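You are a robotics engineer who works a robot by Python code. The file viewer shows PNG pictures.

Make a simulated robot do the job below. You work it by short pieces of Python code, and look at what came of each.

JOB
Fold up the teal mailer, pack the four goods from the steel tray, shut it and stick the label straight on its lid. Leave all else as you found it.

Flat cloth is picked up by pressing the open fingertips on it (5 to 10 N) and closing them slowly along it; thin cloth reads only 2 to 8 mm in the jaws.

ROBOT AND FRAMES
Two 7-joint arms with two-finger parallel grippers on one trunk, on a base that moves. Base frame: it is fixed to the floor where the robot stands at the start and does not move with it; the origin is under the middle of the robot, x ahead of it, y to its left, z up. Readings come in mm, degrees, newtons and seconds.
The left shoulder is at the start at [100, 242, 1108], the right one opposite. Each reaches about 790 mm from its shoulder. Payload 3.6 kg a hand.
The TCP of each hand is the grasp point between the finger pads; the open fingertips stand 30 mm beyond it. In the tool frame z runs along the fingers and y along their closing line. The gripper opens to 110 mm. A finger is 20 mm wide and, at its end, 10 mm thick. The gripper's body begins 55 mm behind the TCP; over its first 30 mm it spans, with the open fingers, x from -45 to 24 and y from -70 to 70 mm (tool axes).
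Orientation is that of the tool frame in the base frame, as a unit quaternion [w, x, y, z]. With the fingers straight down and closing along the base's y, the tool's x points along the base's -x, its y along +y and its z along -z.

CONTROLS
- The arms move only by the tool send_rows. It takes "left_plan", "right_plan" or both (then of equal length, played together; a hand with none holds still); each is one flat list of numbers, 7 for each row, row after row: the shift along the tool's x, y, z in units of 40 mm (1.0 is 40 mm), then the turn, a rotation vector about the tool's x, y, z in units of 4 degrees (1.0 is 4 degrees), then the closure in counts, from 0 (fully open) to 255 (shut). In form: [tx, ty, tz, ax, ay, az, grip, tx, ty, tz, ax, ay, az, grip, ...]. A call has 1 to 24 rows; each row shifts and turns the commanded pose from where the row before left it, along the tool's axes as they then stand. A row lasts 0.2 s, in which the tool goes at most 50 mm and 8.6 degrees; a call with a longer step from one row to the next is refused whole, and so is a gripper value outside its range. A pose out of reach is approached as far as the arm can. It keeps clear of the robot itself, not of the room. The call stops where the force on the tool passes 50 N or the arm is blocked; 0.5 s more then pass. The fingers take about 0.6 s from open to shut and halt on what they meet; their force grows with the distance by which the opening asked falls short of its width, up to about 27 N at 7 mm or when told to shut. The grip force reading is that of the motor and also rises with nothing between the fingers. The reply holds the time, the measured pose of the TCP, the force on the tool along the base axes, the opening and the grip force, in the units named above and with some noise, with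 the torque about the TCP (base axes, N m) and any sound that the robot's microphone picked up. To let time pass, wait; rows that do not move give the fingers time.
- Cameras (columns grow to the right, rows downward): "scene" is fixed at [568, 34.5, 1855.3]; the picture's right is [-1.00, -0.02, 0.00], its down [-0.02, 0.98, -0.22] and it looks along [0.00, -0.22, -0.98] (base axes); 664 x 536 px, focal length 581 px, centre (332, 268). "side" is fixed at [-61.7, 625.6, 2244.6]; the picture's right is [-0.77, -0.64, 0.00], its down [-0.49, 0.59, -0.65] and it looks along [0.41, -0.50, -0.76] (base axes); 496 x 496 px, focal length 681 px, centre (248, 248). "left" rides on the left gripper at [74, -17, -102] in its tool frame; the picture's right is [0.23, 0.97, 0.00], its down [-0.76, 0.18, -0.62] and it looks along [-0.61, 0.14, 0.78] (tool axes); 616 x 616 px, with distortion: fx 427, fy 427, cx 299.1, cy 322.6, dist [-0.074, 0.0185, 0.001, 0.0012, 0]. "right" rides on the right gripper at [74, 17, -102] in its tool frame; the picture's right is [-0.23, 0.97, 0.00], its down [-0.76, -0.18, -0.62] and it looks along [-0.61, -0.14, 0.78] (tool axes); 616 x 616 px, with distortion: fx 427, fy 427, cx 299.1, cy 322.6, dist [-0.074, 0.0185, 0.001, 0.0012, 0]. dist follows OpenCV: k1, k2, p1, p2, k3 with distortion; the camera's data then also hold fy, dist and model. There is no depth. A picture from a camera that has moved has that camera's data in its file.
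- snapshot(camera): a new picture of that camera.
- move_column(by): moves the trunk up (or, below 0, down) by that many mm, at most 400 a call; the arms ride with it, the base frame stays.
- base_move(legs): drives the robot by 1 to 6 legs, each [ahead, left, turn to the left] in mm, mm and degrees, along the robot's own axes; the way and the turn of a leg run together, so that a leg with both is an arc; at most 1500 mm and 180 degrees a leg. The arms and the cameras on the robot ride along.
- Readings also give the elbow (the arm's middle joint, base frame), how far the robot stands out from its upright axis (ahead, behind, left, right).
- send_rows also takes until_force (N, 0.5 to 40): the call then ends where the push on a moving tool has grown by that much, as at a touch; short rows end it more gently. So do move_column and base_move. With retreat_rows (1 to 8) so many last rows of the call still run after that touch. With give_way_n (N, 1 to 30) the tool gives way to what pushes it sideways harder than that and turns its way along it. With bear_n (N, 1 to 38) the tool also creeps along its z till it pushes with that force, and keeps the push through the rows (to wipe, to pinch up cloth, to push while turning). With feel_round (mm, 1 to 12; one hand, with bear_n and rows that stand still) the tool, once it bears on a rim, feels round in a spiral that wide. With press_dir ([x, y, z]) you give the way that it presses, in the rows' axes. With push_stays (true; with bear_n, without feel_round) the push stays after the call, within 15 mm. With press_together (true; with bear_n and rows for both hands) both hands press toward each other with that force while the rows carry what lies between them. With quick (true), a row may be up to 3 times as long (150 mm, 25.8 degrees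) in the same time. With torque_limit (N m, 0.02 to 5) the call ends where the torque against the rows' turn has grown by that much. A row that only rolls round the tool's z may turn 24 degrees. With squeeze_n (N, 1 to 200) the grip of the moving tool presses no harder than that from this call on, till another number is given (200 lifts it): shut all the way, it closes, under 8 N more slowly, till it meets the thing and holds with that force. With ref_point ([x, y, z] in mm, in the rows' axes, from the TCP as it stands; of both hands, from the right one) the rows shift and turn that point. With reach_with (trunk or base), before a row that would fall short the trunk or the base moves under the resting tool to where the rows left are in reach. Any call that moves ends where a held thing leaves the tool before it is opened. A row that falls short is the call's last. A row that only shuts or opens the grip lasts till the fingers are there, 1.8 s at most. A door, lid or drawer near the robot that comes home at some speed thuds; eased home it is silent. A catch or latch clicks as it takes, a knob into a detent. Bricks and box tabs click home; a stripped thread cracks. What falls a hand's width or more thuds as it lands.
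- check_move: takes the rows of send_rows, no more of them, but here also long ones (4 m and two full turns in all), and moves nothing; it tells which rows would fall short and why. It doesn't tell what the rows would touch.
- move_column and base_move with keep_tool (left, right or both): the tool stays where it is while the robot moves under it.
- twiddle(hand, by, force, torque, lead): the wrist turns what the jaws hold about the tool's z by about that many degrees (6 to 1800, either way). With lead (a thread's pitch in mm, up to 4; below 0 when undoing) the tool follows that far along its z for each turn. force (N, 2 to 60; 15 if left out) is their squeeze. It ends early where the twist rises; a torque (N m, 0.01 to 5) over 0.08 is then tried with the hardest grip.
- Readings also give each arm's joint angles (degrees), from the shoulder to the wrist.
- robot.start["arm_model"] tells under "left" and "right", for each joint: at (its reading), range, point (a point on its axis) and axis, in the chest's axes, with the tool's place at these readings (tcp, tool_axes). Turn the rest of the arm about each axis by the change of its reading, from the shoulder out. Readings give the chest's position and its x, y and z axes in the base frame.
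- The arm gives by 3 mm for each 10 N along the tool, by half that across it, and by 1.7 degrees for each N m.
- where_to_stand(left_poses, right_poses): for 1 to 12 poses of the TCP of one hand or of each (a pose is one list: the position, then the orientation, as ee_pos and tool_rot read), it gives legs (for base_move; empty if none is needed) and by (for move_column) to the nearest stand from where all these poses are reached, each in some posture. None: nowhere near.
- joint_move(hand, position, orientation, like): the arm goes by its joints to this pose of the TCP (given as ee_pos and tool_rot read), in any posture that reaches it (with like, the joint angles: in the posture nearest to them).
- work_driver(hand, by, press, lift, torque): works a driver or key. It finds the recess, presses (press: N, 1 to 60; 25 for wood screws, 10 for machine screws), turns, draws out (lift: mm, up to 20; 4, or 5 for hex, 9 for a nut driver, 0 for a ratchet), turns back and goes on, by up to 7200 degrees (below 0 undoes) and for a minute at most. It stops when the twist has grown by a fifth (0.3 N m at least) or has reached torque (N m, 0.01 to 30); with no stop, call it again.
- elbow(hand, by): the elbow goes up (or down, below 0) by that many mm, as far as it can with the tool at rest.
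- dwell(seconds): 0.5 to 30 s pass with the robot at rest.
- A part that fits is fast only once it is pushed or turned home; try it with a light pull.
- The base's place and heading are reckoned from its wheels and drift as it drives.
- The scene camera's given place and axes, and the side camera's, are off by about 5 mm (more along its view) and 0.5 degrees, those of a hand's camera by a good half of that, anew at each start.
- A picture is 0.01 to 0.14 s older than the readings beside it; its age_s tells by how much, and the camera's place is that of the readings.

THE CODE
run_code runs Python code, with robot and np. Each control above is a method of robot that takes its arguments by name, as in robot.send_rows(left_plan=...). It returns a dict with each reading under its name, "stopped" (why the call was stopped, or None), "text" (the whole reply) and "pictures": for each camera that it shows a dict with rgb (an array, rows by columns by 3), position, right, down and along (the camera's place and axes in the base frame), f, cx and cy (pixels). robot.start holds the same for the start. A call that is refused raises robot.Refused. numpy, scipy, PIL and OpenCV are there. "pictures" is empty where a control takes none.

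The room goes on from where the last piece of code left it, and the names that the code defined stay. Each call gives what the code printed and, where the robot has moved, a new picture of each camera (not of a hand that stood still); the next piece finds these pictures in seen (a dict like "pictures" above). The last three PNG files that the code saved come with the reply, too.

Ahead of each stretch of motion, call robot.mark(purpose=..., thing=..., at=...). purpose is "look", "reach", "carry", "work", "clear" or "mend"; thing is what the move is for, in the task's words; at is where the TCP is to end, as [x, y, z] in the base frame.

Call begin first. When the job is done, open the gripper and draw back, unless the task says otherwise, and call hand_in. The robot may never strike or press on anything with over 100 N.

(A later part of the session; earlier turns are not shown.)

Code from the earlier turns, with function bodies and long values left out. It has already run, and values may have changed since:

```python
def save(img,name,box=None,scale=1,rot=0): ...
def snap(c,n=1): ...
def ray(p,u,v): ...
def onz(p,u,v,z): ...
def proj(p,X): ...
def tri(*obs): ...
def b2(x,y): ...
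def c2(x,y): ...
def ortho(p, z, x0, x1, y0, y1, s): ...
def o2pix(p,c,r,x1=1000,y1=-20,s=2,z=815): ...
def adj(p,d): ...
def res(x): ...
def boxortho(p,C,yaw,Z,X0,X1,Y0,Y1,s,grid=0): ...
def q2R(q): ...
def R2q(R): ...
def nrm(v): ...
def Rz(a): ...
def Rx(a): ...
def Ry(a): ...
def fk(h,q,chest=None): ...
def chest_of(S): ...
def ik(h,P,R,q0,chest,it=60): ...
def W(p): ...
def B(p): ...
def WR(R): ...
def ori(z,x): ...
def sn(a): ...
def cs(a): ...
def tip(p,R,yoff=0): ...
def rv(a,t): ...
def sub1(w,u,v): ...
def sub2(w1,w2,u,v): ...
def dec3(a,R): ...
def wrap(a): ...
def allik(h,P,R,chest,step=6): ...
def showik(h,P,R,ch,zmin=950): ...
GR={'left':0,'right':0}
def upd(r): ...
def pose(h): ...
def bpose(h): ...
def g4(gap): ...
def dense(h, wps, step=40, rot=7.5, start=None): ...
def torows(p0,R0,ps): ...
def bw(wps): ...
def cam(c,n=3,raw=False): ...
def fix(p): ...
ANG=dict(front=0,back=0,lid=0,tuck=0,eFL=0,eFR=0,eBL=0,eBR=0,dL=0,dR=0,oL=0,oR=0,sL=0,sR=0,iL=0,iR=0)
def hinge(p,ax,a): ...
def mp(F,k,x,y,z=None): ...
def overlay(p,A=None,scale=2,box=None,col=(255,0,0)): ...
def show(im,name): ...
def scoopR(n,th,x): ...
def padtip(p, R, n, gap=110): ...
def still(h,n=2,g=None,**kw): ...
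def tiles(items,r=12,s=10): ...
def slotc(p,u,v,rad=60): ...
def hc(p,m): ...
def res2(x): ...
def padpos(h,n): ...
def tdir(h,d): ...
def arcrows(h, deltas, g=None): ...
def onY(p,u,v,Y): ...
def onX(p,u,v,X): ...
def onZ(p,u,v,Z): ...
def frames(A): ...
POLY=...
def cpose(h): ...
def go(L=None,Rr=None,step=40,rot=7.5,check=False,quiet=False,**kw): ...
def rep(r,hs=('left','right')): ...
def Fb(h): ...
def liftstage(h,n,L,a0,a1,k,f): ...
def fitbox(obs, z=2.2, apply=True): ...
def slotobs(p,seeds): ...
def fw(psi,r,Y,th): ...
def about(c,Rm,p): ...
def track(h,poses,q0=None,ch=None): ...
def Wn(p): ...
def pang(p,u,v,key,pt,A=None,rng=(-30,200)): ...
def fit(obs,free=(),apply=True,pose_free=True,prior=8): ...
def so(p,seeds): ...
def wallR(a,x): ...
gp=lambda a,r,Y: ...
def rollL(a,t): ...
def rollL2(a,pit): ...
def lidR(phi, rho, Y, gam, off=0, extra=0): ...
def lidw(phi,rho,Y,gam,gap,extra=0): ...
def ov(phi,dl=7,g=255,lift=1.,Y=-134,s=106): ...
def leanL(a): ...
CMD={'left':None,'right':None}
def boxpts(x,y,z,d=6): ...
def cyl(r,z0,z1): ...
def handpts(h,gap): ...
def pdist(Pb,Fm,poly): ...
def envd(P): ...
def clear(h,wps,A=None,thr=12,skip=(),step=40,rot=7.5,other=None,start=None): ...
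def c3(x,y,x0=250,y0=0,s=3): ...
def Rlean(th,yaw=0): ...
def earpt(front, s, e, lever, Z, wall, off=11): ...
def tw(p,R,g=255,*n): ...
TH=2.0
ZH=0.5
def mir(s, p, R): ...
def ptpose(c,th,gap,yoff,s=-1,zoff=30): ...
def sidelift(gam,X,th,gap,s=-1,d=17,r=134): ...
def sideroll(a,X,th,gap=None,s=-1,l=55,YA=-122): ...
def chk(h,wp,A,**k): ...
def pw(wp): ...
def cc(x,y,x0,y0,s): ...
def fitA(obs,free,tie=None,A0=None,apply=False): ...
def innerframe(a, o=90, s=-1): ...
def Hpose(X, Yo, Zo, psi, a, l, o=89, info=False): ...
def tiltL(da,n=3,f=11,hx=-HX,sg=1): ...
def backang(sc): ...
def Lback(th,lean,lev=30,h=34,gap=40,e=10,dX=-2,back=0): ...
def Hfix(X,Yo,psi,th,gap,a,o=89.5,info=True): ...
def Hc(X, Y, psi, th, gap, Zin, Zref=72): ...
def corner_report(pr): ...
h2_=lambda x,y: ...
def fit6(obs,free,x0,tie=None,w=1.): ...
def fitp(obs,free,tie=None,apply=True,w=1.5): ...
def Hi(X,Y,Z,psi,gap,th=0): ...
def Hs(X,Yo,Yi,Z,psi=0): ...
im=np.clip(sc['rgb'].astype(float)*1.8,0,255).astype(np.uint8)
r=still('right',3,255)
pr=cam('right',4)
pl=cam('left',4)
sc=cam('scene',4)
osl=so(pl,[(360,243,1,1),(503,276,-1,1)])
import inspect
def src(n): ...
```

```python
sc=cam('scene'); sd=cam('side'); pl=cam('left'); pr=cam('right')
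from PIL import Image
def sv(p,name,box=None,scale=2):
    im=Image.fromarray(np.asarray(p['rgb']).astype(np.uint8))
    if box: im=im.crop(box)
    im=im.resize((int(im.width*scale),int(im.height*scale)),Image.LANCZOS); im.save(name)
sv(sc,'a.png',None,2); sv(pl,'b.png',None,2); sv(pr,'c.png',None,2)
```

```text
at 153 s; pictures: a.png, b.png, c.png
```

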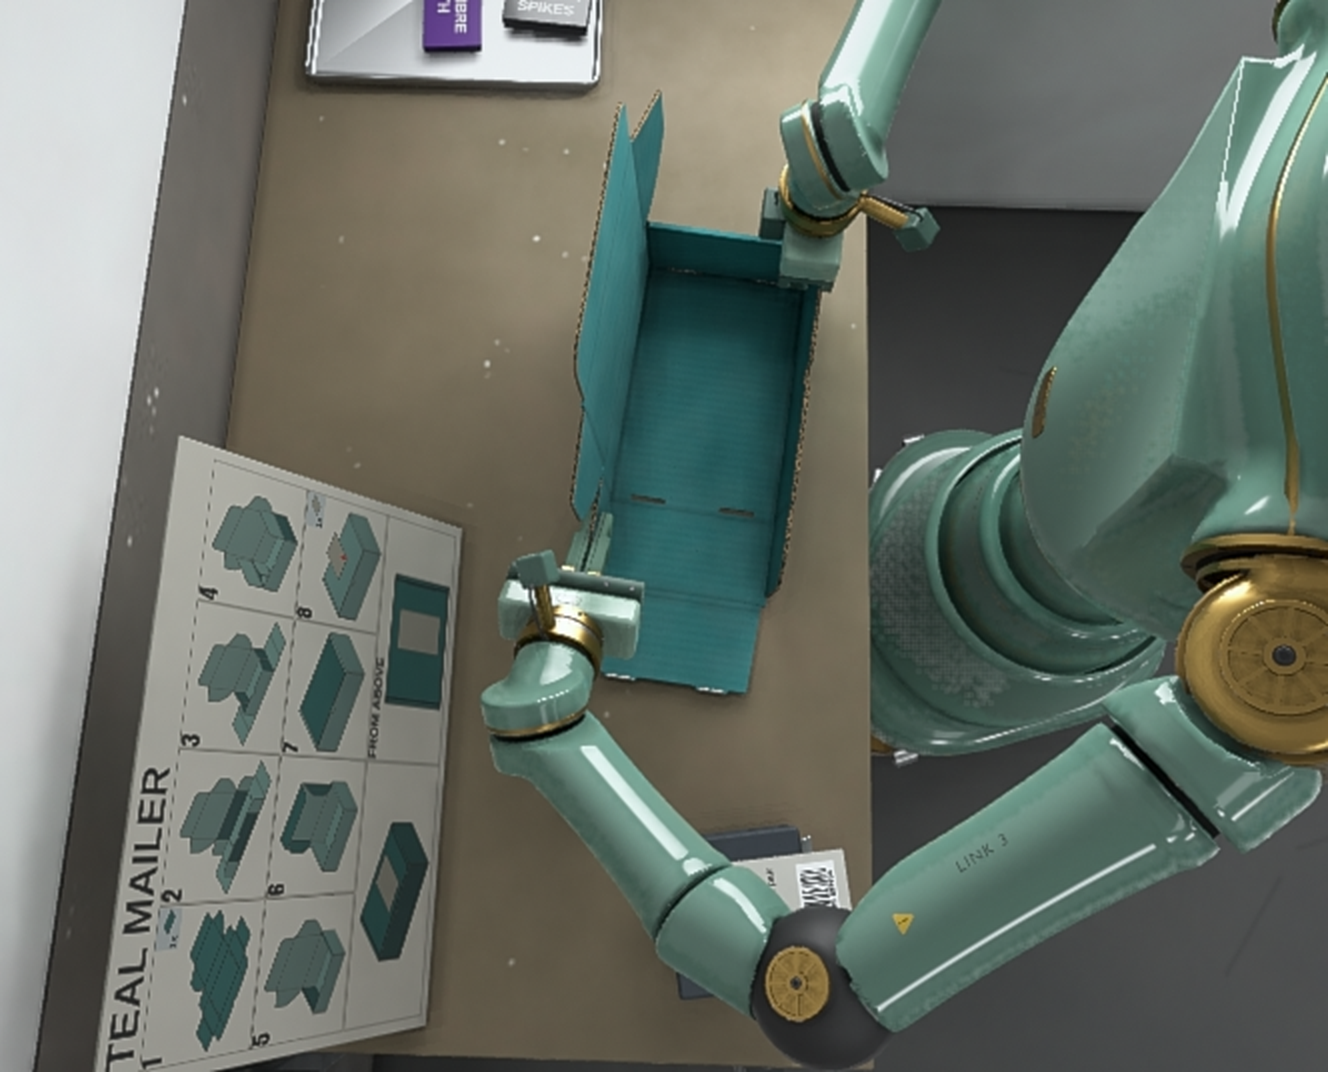

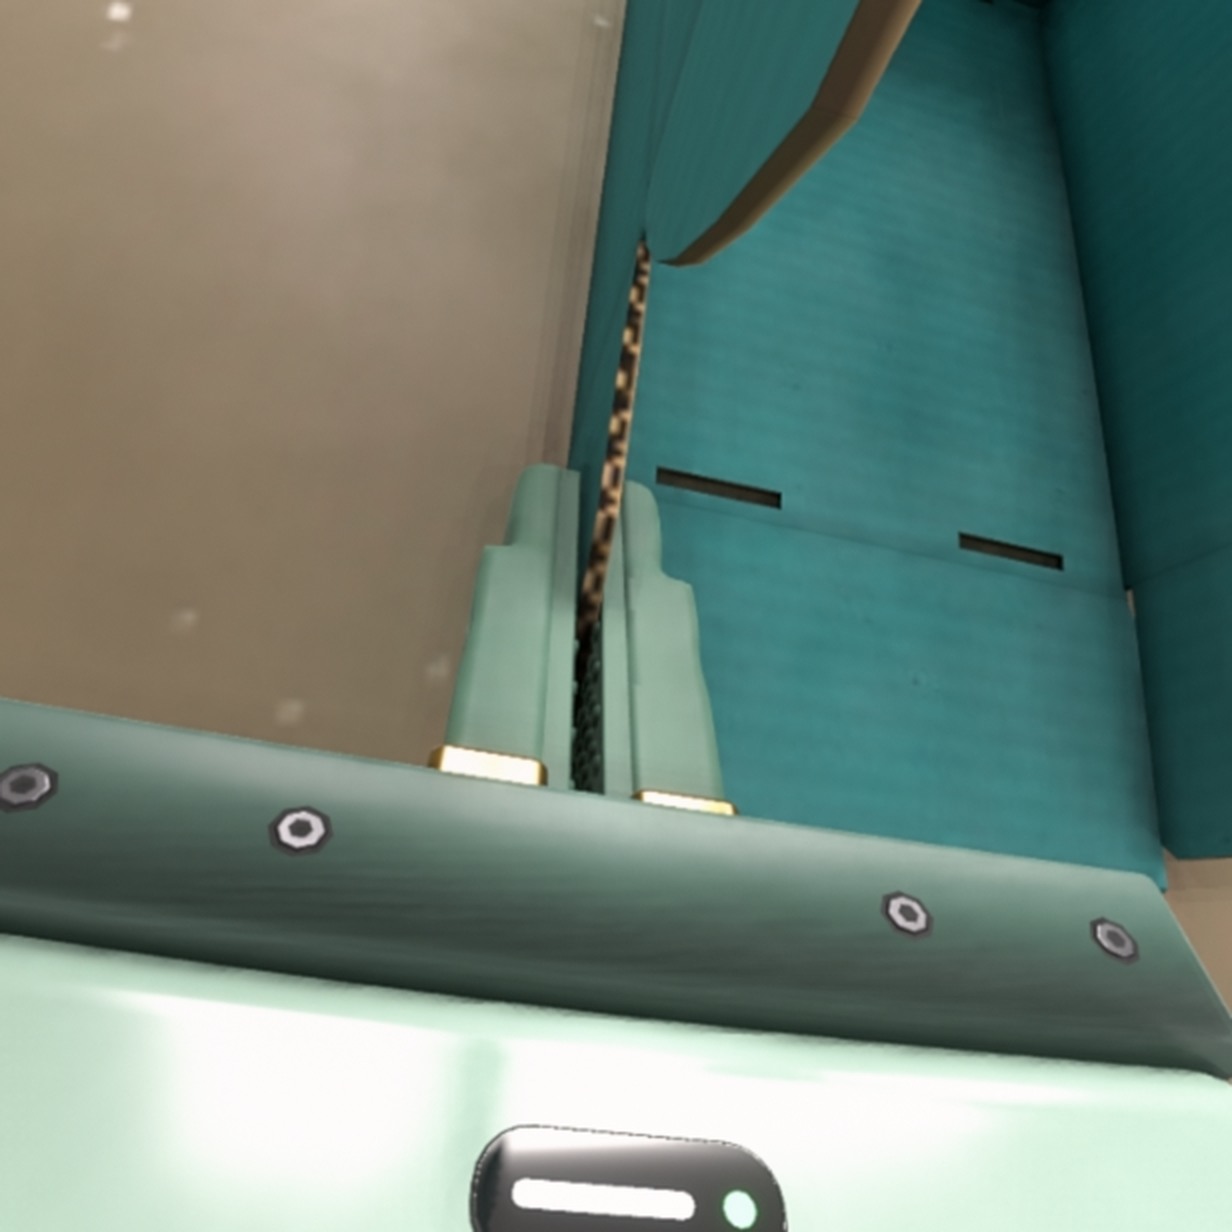

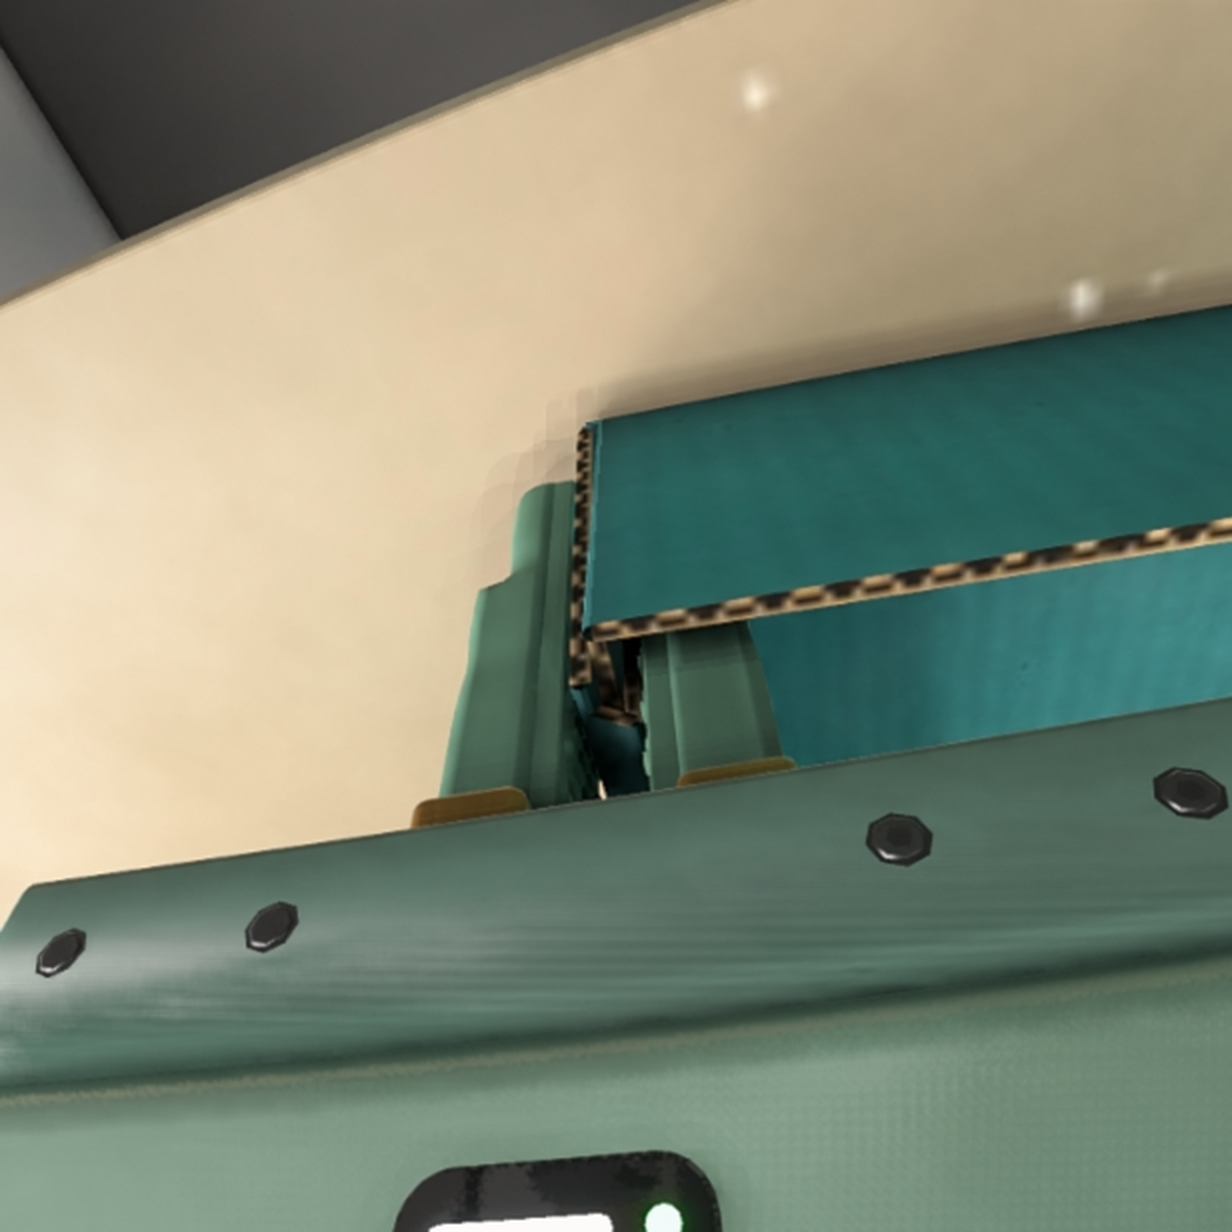

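```python
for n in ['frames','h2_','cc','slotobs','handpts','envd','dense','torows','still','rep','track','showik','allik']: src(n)
print(osl, ZH, TH)
print(bpose('left'),bpose('right'))
```

```text
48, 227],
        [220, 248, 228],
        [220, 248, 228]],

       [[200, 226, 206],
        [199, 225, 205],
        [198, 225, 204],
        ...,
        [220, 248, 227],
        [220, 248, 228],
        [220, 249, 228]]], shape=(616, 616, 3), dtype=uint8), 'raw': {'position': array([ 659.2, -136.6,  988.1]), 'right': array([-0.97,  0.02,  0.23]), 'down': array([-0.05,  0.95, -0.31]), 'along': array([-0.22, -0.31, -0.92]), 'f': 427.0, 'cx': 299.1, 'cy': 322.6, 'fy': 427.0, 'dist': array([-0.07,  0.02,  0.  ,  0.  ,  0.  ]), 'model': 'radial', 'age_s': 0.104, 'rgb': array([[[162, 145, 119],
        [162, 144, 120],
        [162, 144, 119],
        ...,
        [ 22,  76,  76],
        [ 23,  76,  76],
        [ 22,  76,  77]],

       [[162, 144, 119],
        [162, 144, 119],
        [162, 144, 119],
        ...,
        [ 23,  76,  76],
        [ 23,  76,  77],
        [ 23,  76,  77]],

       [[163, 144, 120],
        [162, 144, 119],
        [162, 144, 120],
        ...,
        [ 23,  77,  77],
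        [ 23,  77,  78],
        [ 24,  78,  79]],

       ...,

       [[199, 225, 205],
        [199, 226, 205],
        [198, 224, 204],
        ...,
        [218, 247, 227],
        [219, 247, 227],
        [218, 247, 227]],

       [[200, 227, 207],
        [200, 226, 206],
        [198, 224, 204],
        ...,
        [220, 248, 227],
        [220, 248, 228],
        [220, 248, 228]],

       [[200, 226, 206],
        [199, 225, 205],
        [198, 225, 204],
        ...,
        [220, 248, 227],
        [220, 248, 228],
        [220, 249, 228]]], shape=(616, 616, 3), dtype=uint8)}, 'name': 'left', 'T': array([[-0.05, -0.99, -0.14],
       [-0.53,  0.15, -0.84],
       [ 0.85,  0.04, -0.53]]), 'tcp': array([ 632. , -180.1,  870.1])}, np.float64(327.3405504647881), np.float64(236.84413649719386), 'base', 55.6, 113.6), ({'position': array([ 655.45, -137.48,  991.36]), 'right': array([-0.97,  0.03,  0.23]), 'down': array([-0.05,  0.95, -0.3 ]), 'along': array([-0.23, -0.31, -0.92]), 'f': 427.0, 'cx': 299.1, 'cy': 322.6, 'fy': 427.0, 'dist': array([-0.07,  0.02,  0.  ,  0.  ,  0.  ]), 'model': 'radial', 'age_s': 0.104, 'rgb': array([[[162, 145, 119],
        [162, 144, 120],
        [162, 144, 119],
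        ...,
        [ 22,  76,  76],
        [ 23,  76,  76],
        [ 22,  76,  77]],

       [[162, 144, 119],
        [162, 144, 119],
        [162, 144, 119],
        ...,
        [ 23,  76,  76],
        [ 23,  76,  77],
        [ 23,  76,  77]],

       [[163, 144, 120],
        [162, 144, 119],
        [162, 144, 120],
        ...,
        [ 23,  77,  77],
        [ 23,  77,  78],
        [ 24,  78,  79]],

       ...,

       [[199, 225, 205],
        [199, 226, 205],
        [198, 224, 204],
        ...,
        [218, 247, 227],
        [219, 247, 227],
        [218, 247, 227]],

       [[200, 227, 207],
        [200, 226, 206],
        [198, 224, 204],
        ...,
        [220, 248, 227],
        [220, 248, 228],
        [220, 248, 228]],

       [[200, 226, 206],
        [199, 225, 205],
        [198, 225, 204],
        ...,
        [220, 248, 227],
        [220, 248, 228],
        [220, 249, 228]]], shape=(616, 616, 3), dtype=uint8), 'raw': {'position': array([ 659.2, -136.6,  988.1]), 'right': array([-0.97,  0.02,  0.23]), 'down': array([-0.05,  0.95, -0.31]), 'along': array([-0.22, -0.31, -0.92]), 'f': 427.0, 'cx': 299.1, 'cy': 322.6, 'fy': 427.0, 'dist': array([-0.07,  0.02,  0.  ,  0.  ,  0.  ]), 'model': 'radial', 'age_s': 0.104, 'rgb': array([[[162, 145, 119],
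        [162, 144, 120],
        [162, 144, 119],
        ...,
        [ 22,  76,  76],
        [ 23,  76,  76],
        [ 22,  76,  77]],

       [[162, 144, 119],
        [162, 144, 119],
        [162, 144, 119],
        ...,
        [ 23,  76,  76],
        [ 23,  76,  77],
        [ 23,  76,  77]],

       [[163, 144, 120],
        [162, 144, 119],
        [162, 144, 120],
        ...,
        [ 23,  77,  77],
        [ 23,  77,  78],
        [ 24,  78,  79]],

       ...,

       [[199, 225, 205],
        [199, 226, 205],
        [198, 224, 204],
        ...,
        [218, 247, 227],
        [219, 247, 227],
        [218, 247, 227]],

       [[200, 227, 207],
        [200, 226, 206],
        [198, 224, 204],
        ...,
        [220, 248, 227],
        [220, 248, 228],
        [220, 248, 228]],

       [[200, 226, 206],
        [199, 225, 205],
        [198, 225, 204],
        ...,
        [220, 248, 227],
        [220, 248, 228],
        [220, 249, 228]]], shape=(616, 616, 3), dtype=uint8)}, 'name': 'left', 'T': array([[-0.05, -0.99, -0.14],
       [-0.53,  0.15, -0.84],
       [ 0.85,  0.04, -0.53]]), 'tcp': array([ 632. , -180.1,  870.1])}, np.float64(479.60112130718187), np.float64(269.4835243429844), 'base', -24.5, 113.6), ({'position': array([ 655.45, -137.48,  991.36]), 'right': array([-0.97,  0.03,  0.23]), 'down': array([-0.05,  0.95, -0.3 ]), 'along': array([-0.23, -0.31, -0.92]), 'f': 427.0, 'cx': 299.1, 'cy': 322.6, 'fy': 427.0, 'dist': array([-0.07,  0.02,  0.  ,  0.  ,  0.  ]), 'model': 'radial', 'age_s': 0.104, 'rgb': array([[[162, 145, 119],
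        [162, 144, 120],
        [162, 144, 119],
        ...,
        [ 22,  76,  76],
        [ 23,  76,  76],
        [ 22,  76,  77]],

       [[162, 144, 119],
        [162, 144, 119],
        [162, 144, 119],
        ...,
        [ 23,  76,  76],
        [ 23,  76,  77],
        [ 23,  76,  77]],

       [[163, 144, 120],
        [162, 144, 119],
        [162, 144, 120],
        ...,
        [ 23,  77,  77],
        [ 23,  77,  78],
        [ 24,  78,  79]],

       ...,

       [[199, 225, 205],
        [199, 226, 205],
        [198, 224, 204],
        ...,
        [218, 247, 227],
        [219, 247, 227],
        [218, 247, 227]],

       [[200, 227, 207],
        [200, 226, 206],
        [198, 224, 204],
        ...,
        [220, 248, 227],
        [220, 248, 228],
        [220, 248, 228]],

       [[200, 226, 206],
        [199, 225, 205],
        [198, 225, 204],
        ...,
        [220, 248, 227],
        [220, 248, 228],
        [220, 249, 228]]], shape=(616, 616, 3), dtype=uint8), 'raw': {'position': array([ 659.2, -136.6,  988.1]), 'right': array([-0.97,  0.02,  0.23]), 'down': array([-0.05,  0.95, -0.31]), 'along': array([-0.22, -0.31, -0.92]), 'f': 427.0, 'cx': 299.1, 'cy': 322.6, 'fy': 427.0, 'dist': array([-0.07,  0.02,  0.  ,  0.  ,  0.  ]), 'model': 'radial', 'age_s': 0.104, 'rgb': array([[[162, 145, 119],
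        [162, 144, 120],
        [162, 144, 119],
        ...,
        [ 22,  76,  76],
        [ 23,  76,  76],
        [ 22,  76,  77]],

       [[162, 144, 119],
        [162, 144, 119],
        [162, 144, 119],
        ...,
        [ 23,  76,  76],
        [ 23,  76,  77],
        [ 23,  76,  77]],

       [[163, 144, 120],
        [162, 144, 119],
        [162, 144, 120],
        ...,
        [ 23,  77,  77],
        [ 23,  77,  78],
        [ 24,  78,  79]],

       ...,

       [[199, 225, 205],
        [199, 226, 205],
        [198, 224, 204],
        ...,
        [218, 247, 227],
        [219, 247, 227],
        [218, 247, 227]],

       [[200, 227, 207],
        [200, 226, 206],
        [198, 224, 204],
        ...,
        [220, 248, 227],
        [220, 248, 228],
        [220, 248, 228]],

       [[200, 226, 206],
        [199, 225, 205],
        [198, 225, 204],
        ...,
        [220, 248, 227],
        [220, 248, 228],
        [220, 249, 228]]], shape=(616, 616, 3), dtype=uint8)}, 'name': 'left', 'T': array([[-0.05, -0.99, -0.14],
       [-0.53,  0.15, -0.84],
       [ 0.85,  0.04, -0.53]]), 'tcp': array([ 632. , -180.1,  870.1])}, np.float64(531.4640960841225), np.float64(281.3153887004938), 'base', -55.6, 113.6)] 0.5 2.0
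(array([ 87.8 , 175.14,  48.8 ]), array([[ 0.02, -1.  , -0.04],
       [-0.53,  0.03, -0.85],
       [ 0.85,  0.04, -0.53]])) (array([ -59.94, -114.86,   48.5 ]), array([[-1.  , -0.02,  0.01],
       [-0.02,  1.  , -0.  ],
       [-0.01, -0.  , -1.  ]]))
at 153 s; pictures: none, as the robot has not moved
```

```python
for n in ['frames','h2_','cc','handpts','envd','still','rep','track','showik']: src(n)
ANG.update(oR=90,sR=62,iR=118,front=83,back=87.5,eFR=90,eBR=90,eBL=-2,lid=-1)
obs=[(pl,)+tuple(o[1:]) for o in osl]
fitp(obs,[],apply=False)
obs2=[(pr,*h2_(590,423),'front',-75.5,-117,-1),(pr,*h2_(570,685),'oR',-77,-194.3,-1),(pr,*h2_(588,628),'front',-150,-117,-1)]
fitp(obs+obs2,['front'],apply=False)
obs3=[(sc,*cc(222,878,260,30,4),'base',55.6,115),(sc,*cc(291,885,260,30,4),'base',24.5,115),(sc,*cc(399,900,260,30,4),'base',-24.5,115),(sc,*cc(467,907,260,30,4),'base',-55.6,115),(sc,*cc(255,323,260,30,4),'oR',77,-194.3,-1)]
fitp(obs+obs2+obs3,['front'],apply=True)
show(overlay(sc,scale=4,box=(260,30,470,380)),'a.png'); show(overlay(pl),'b.png'); show(overlay(pr),'c.png')
print(bpose('left')[0],bpose('right')[0])
```

```text
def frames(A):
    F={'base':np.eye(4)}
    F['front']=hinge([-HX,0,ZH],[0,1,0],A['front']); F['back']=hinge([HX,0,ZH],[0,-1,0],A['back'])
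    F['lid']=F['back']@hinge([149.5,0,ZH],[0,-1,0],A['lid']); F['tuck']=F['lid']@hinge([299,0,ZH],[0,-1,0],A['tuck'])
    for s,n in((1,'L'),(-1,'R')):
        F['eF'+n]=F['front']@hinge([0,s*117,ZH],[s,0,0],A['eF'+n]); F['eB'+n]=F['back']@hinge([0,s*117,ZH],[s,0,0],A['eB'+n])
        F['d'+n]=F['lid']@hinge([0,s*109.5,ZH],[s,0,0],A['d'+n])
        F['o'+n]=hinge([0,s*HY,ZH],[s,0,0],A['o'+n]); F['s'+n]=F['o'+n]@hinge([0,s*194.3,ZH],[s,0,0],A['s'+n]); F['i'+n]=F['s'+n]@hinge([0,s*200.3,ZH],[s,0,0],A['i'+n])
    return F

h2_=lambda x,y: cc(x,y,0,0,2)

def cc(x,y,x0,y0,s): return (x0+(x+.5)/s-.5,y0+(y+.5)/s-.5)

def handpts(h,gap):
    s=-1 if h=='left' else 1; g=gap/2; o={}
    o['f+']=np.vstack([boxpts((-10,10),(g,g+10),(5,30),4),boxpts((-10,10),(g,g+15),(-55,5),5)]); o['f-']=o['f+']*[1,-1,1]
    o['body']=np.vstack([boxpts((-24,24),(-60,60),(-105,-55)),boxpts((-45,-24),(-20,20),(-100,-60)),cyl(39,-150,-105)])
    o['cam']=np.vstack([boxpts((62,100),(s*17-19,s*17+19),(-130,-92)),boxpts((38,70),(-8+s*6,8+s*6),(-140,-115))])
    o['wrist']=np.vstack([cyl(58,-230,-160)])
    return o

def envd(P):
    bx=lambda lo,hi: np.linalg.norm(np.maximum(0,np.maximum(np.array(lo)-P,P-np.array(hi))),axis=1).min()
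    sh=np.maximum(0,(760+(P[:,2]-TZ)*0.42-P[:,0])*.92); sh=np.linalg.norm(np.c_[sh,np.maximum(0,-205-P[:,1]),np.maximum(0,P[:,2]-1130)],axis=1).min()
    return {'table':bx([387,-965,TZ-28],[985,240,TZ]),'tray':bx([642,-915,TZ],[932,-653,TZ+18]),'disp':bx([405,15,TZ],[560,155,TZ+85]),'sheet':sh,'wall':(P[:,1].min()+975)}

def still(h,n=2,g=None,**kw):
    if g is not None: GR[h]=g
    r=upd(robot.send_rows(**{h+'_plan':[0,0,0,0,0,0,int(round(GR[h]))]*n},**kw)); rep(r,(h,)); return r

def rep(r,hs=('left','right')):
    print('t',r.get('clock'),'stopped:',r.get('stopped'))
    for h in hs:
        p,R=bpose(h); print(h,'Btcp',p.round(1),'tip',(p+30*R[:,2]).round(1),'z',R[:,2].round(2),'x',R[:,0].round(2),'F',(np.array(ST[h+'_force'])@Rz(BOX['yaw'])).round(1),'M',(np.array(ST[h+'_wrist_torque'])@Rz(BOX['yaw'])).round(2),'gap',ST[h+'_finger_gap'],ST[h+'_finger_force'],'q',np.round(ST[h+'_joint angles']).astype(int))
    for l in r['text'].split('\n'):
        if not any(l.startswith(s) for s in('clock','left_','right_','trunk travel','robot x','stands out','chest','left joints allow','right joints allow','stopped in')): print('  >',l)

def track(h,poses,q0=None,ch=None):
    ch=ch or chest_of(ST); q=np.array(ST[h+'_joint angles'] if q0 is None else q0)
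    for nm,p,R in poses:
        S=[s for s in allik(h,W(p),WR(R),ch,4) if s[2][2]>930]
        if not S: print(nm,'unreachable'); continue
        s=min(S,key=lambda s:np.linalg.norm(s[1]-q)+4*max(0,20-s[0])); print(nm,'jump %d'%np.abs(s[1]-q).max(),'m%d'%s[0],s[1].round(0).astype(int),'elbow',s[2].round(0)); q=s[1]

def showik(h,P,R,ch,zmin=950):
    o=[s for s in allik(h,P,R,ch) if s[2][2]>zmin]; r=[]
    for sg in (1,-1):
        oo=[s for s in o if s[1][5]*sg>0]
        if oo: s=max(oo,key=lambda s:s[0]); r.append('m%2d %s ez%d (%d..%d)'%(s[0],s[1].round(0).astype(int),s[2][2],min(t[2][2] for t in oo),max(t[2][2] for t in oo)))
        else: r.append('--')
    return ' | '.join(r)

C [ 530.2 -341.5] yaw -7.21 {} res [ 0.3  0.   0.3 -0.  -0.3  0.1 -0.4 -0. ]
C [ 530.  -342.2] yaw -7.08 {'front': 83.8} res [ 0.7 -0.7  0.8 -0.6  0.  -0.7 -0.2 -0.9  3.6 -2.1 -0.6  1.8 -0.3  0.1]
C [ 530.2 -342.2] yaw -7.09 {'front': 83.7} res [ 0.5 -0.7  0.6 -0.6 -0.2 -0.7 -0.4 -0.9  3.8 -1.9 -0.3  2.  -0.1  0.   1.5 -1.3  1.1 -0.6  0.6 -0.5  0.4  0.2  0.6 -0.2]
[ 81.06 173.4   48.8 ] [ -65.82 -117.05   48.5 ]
at 153 s; pictures: a.png, b.png, c.png
```

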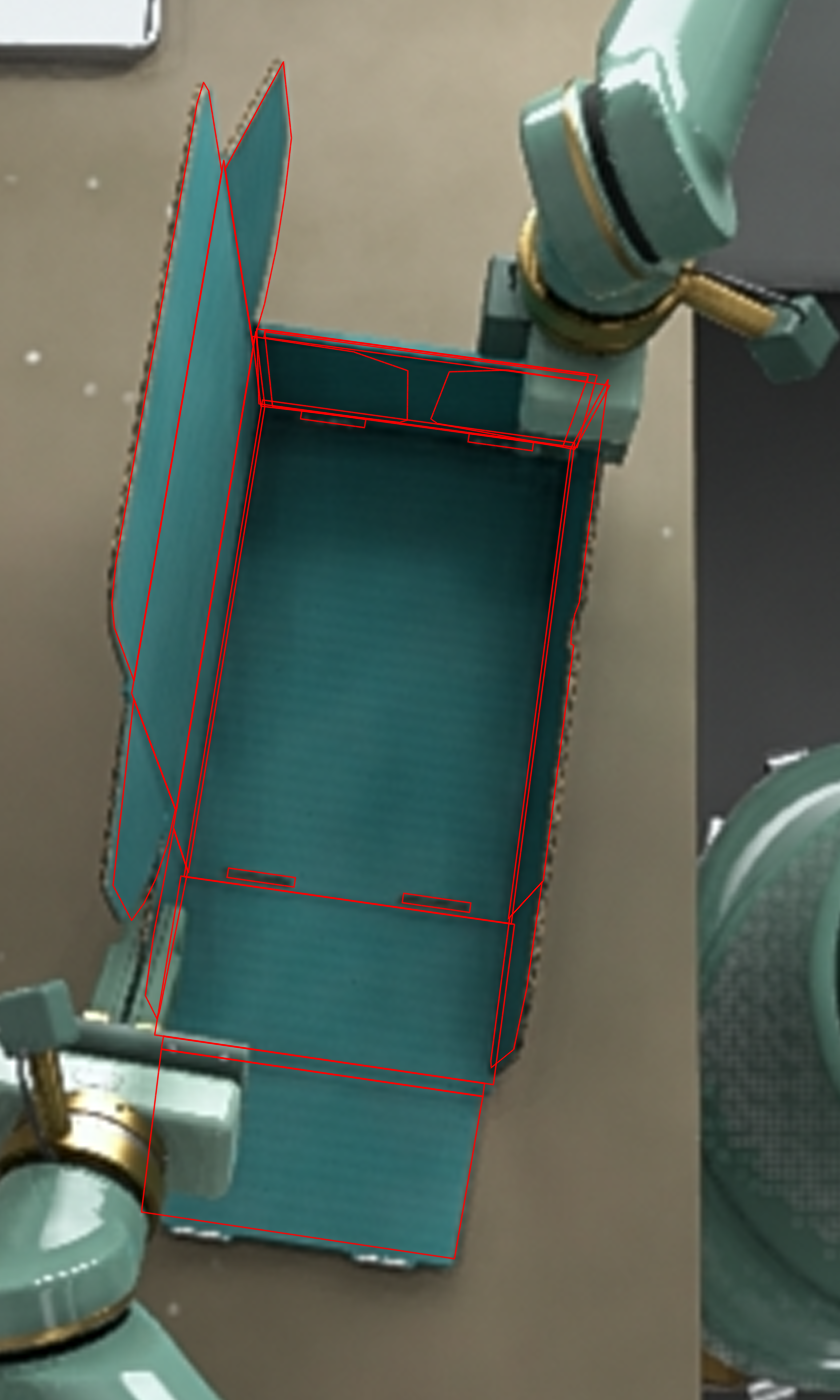

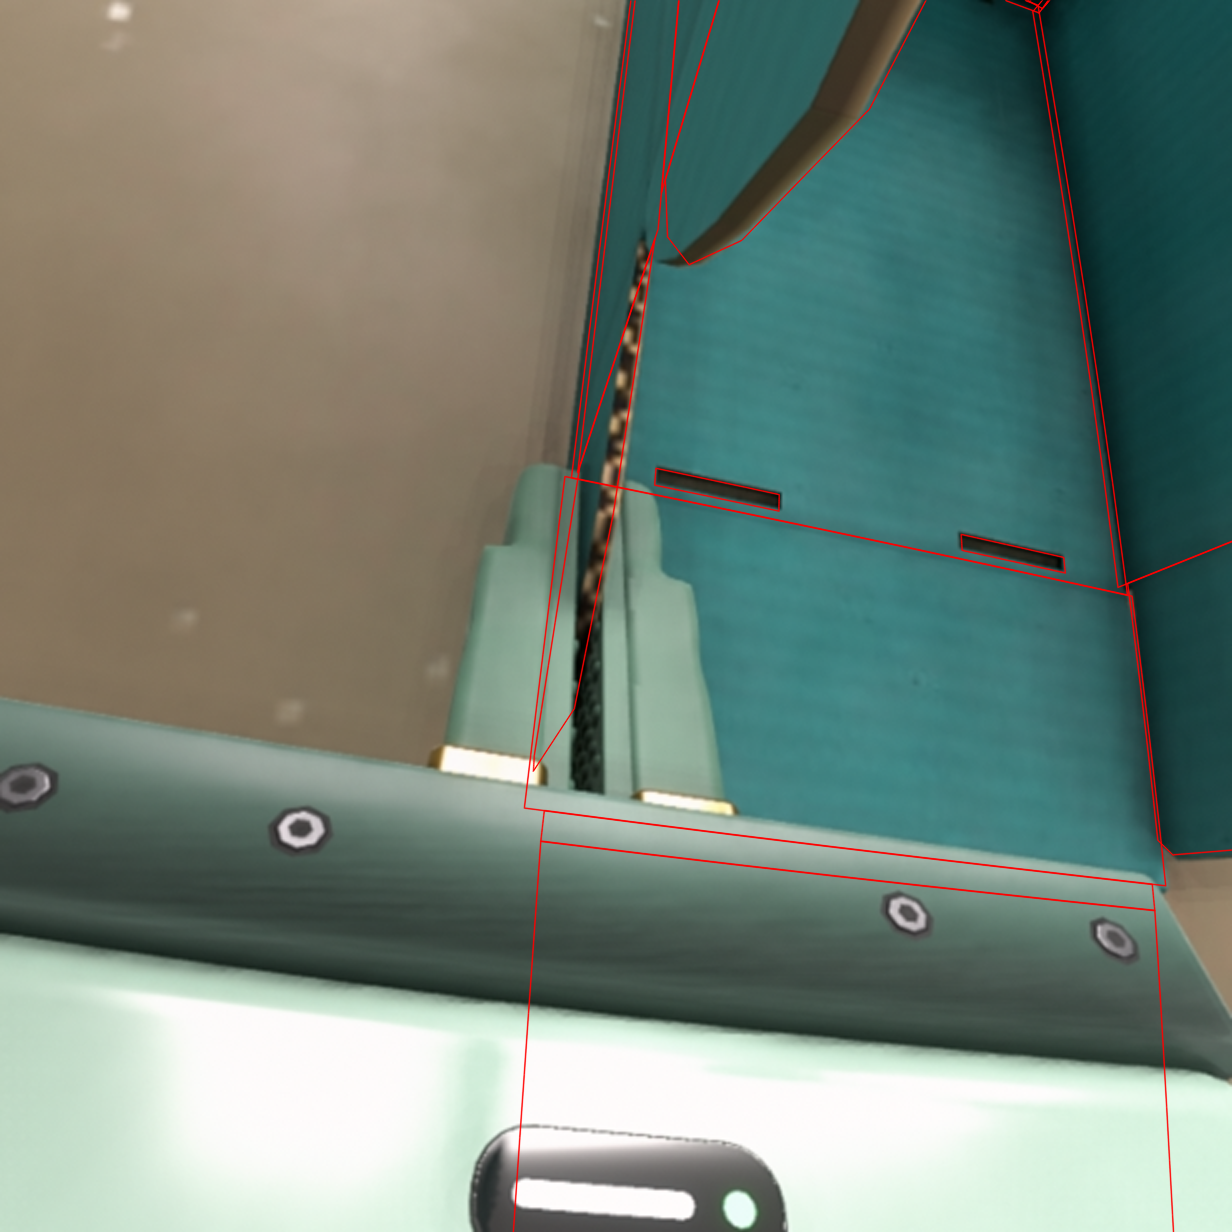

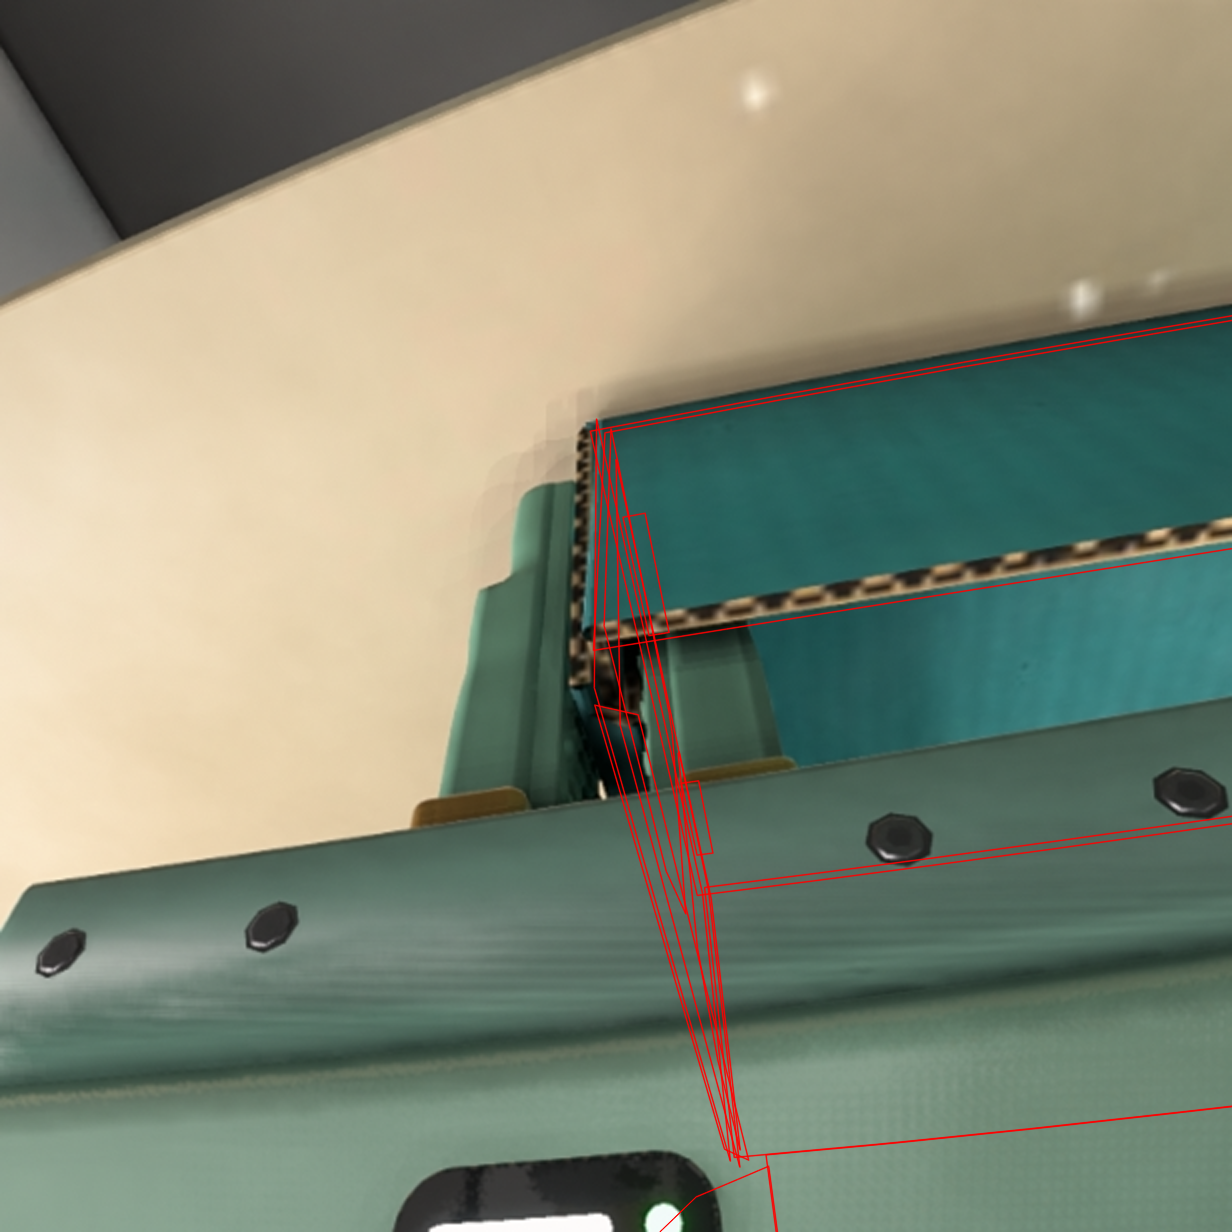

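```python
CMD['left']=None; CMD['right']=None
def Lb(e,lean,lev=32,h=32,gap=5.5): return Lback(87.5,lean,lev=lev,h=h,gap=gap,e=e,dX=0.5)
seq=[(-1,58),(8,58),(20,56),(35,51),(50,45),(65,40),(80,37),(92,36),(102,36)]
wp=[Lb(*s) for s in seq]
for s,w in zip(seq,wp):
    print(s,w[0].round(0),end=' '); chk('left',w,dict(ANG,eBL=s[0]),skip=('eBL',),thr=14)
Rp=Rz(100)@leanL(36)
def pushpose(c,R,gap,xc=10):
    s=np.sign(R[1,1]); return (np.array(c,float)-R@np.array([xc,s*gap/2,30]),R,g4(gap))
print(Rp.round(2))
for c,g in (((27,109,42),25),((31,93,44),42),((42,80,45),48),((56.5,70.5,45),48),((63,68,45),48)):
    w=pushpose(c,Rp,g); print(c,w[0].round(0),end=' '); chk('left',w,dict(ANG,eBL=150),skip=('eBL',),thr=14)
track('left',[(str(s),w[0],w[1]) for s,w in zip(seq,wp)]+[('p',)+pushpose((56.5,70.5,45),Rp,48)[:2]])
go(L=bw(wp+[pushpose((56.5,70.5,45),Rp,48)]),check=True)
```

```text
(-1, 58) [ 79. 174.  48.] left 1 rows; near: {}
(8, 58) [ 70. 174.  49.] left 1 rows; near: {}
(20, 56) [ 59. 170.  50.] left 1 rows; near: {}
(35, 51) [ 47. 162.  53.] left 1 rows; near: {}
(50, 45) [ 38. 151.  55.] left 1 rows; near: {'cam:dL': (13.3, 1)}
(65, 40) [ 32. 139.  57.] left 1 rows; near: {}
(80, 37) [ 29. 126.  59.] left 1 rows; near: {}
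(92, 36) [ 29. 115.  59.] left 1 rows; near: {}
(102, 36) [ 30. 107.  59.] left 1 rows; near: {}
[[ 0.8   0.17  0.58]
 [ 0.14 -0.98  0.1 ]
 [ 0.59  0.   -0.81]]
(27, 109, 42) [ 4. 92. 60.] left 1 rows; near: {}
(31, 93, 44) [ 9. 68. 62.] left 1 rows; near: {}
(42, 80, 45) [21. 52. 63.] left 1 rows; near: {}
(56.5, 70.5, 45) [35. 42. 63.] left 1 rows; near: {'f+:back': (9.4, 1), 'body:other': (12.3, 1), 'wrist:other': (7.9, 1)}
(63, 68, 45) [42. 40. 63.] left 1 rows; near: {'f+:back': (2.9, 1), 'f-:back': (12.9, 1), 'body:other': (13.3, 1), 'wrist:other': (4.4, 1)}
(-1, 58) jump 2 m56 [  66   52  -90   81  -50   54 -110] elbow [ 461.  141. 1109.]
(8, 58) jump 14 m54 [ 63  57 -89  90 -49  40 -99] elbow [ 444.  162. 1111.]
(20, 56) jump 23 m42 [ 68  61 -99 102 -53  18 -75] elbow [ 439.  177. 1131.]
(35, 51) jump 56 m21 [  88   57 -126  114    3  -16  -98] elbow [ 467.  161. 1176.]
(50, 45) jump 26 m23 [  88   53 -123  121   22  -43  -89] elbow [ 480.  144. 1172.]
(65, 40) jump 22 m25 [  88   46 -121  124   36  -65  -71] elbow [ 502.  108. 1169.]
(80, 37) jump 18 m29 [  87   38 -118  123   50  -83  -53] elbow [ 518.   69. 1161.]
(92, 36) jump 14 m30 [  85   32 -115  120   60  -95  -39] elbow [ 526.   37. 1153.]
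(102, 36) jump 11 m30 [  84   27 -113  116   69 -104  -27] elbow [ 530.   11. 1146.]
p jump 10 m35 [  82   16 -110  108   71 -108  -26] elbow [ 531.  -47. 1135.]
23 rows: every row is in reach
at 153 s; pictures: scene, side
```

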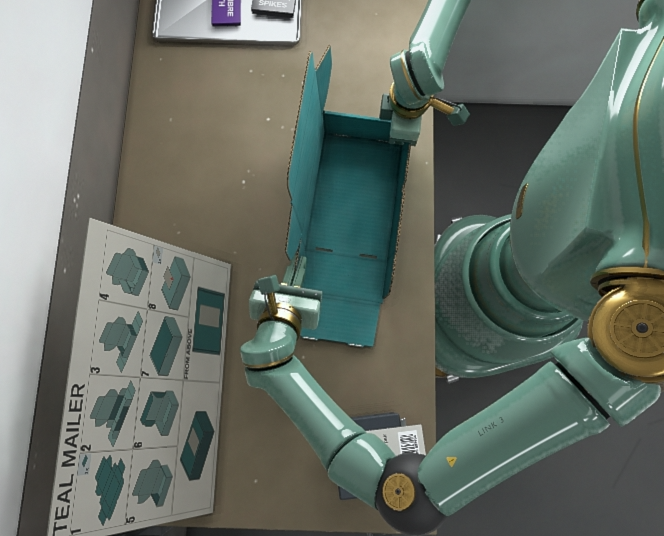

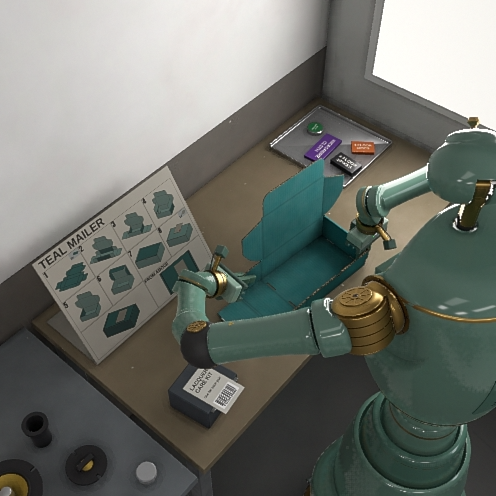

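```python
wp=[Lb(*s) for s in seq[:-1]]
robot.mark(purpose='work',thing='mailer back-left corner flap',at=list(map(float,W(wp[-1][0]))))
p0,R0=bpose('left')
r=go(L=bw([(p0+[-0.5,0,0.5],R0,g4(5.5),2)]+wp[1:]),rot=6.5,until_force=12)
rep(r,('right',))
sc=cam('scene'); pl=cam('left')
ANG['eBL']=92
show(overlay(sc,scale=4,box=(260,30,470,380)),'a.png'); show(overlay(pl),'b.png')
```

```text
t 157.9 stopped: None
left Btcp [ 29.3 114.8  55.3] tip [ 45.9 115.9  30.3] z [ 0.55  0.04 -0.83] x [0.83 0.03 0.55] F [ 2.5  6.4 -0.3] M [ 0.16 -0.06  0.18] gap 6.7 3.9 q [  91   29 -121  119   62  -93  -35]
  > stops so far: 1, the hardest at 54 N
t 157.9 stopped: None
right Btcp [ -66.  -117.5   48.4] tip [ -65.7 -117.5   18.4] z [ 0.01 -0.   -1.  ] x [-1.   -0.03 -0.01] F [-3.5 -4.4  1.5] M [-0.07 -0.08 -0.01] gap 8.3 26.7 q [  66   33  -86  115   95 -108  108]
  > stops so far: 1, the hardest at 54 N
at 158 s; pictures: scene, left, side, a.png, b.png
```

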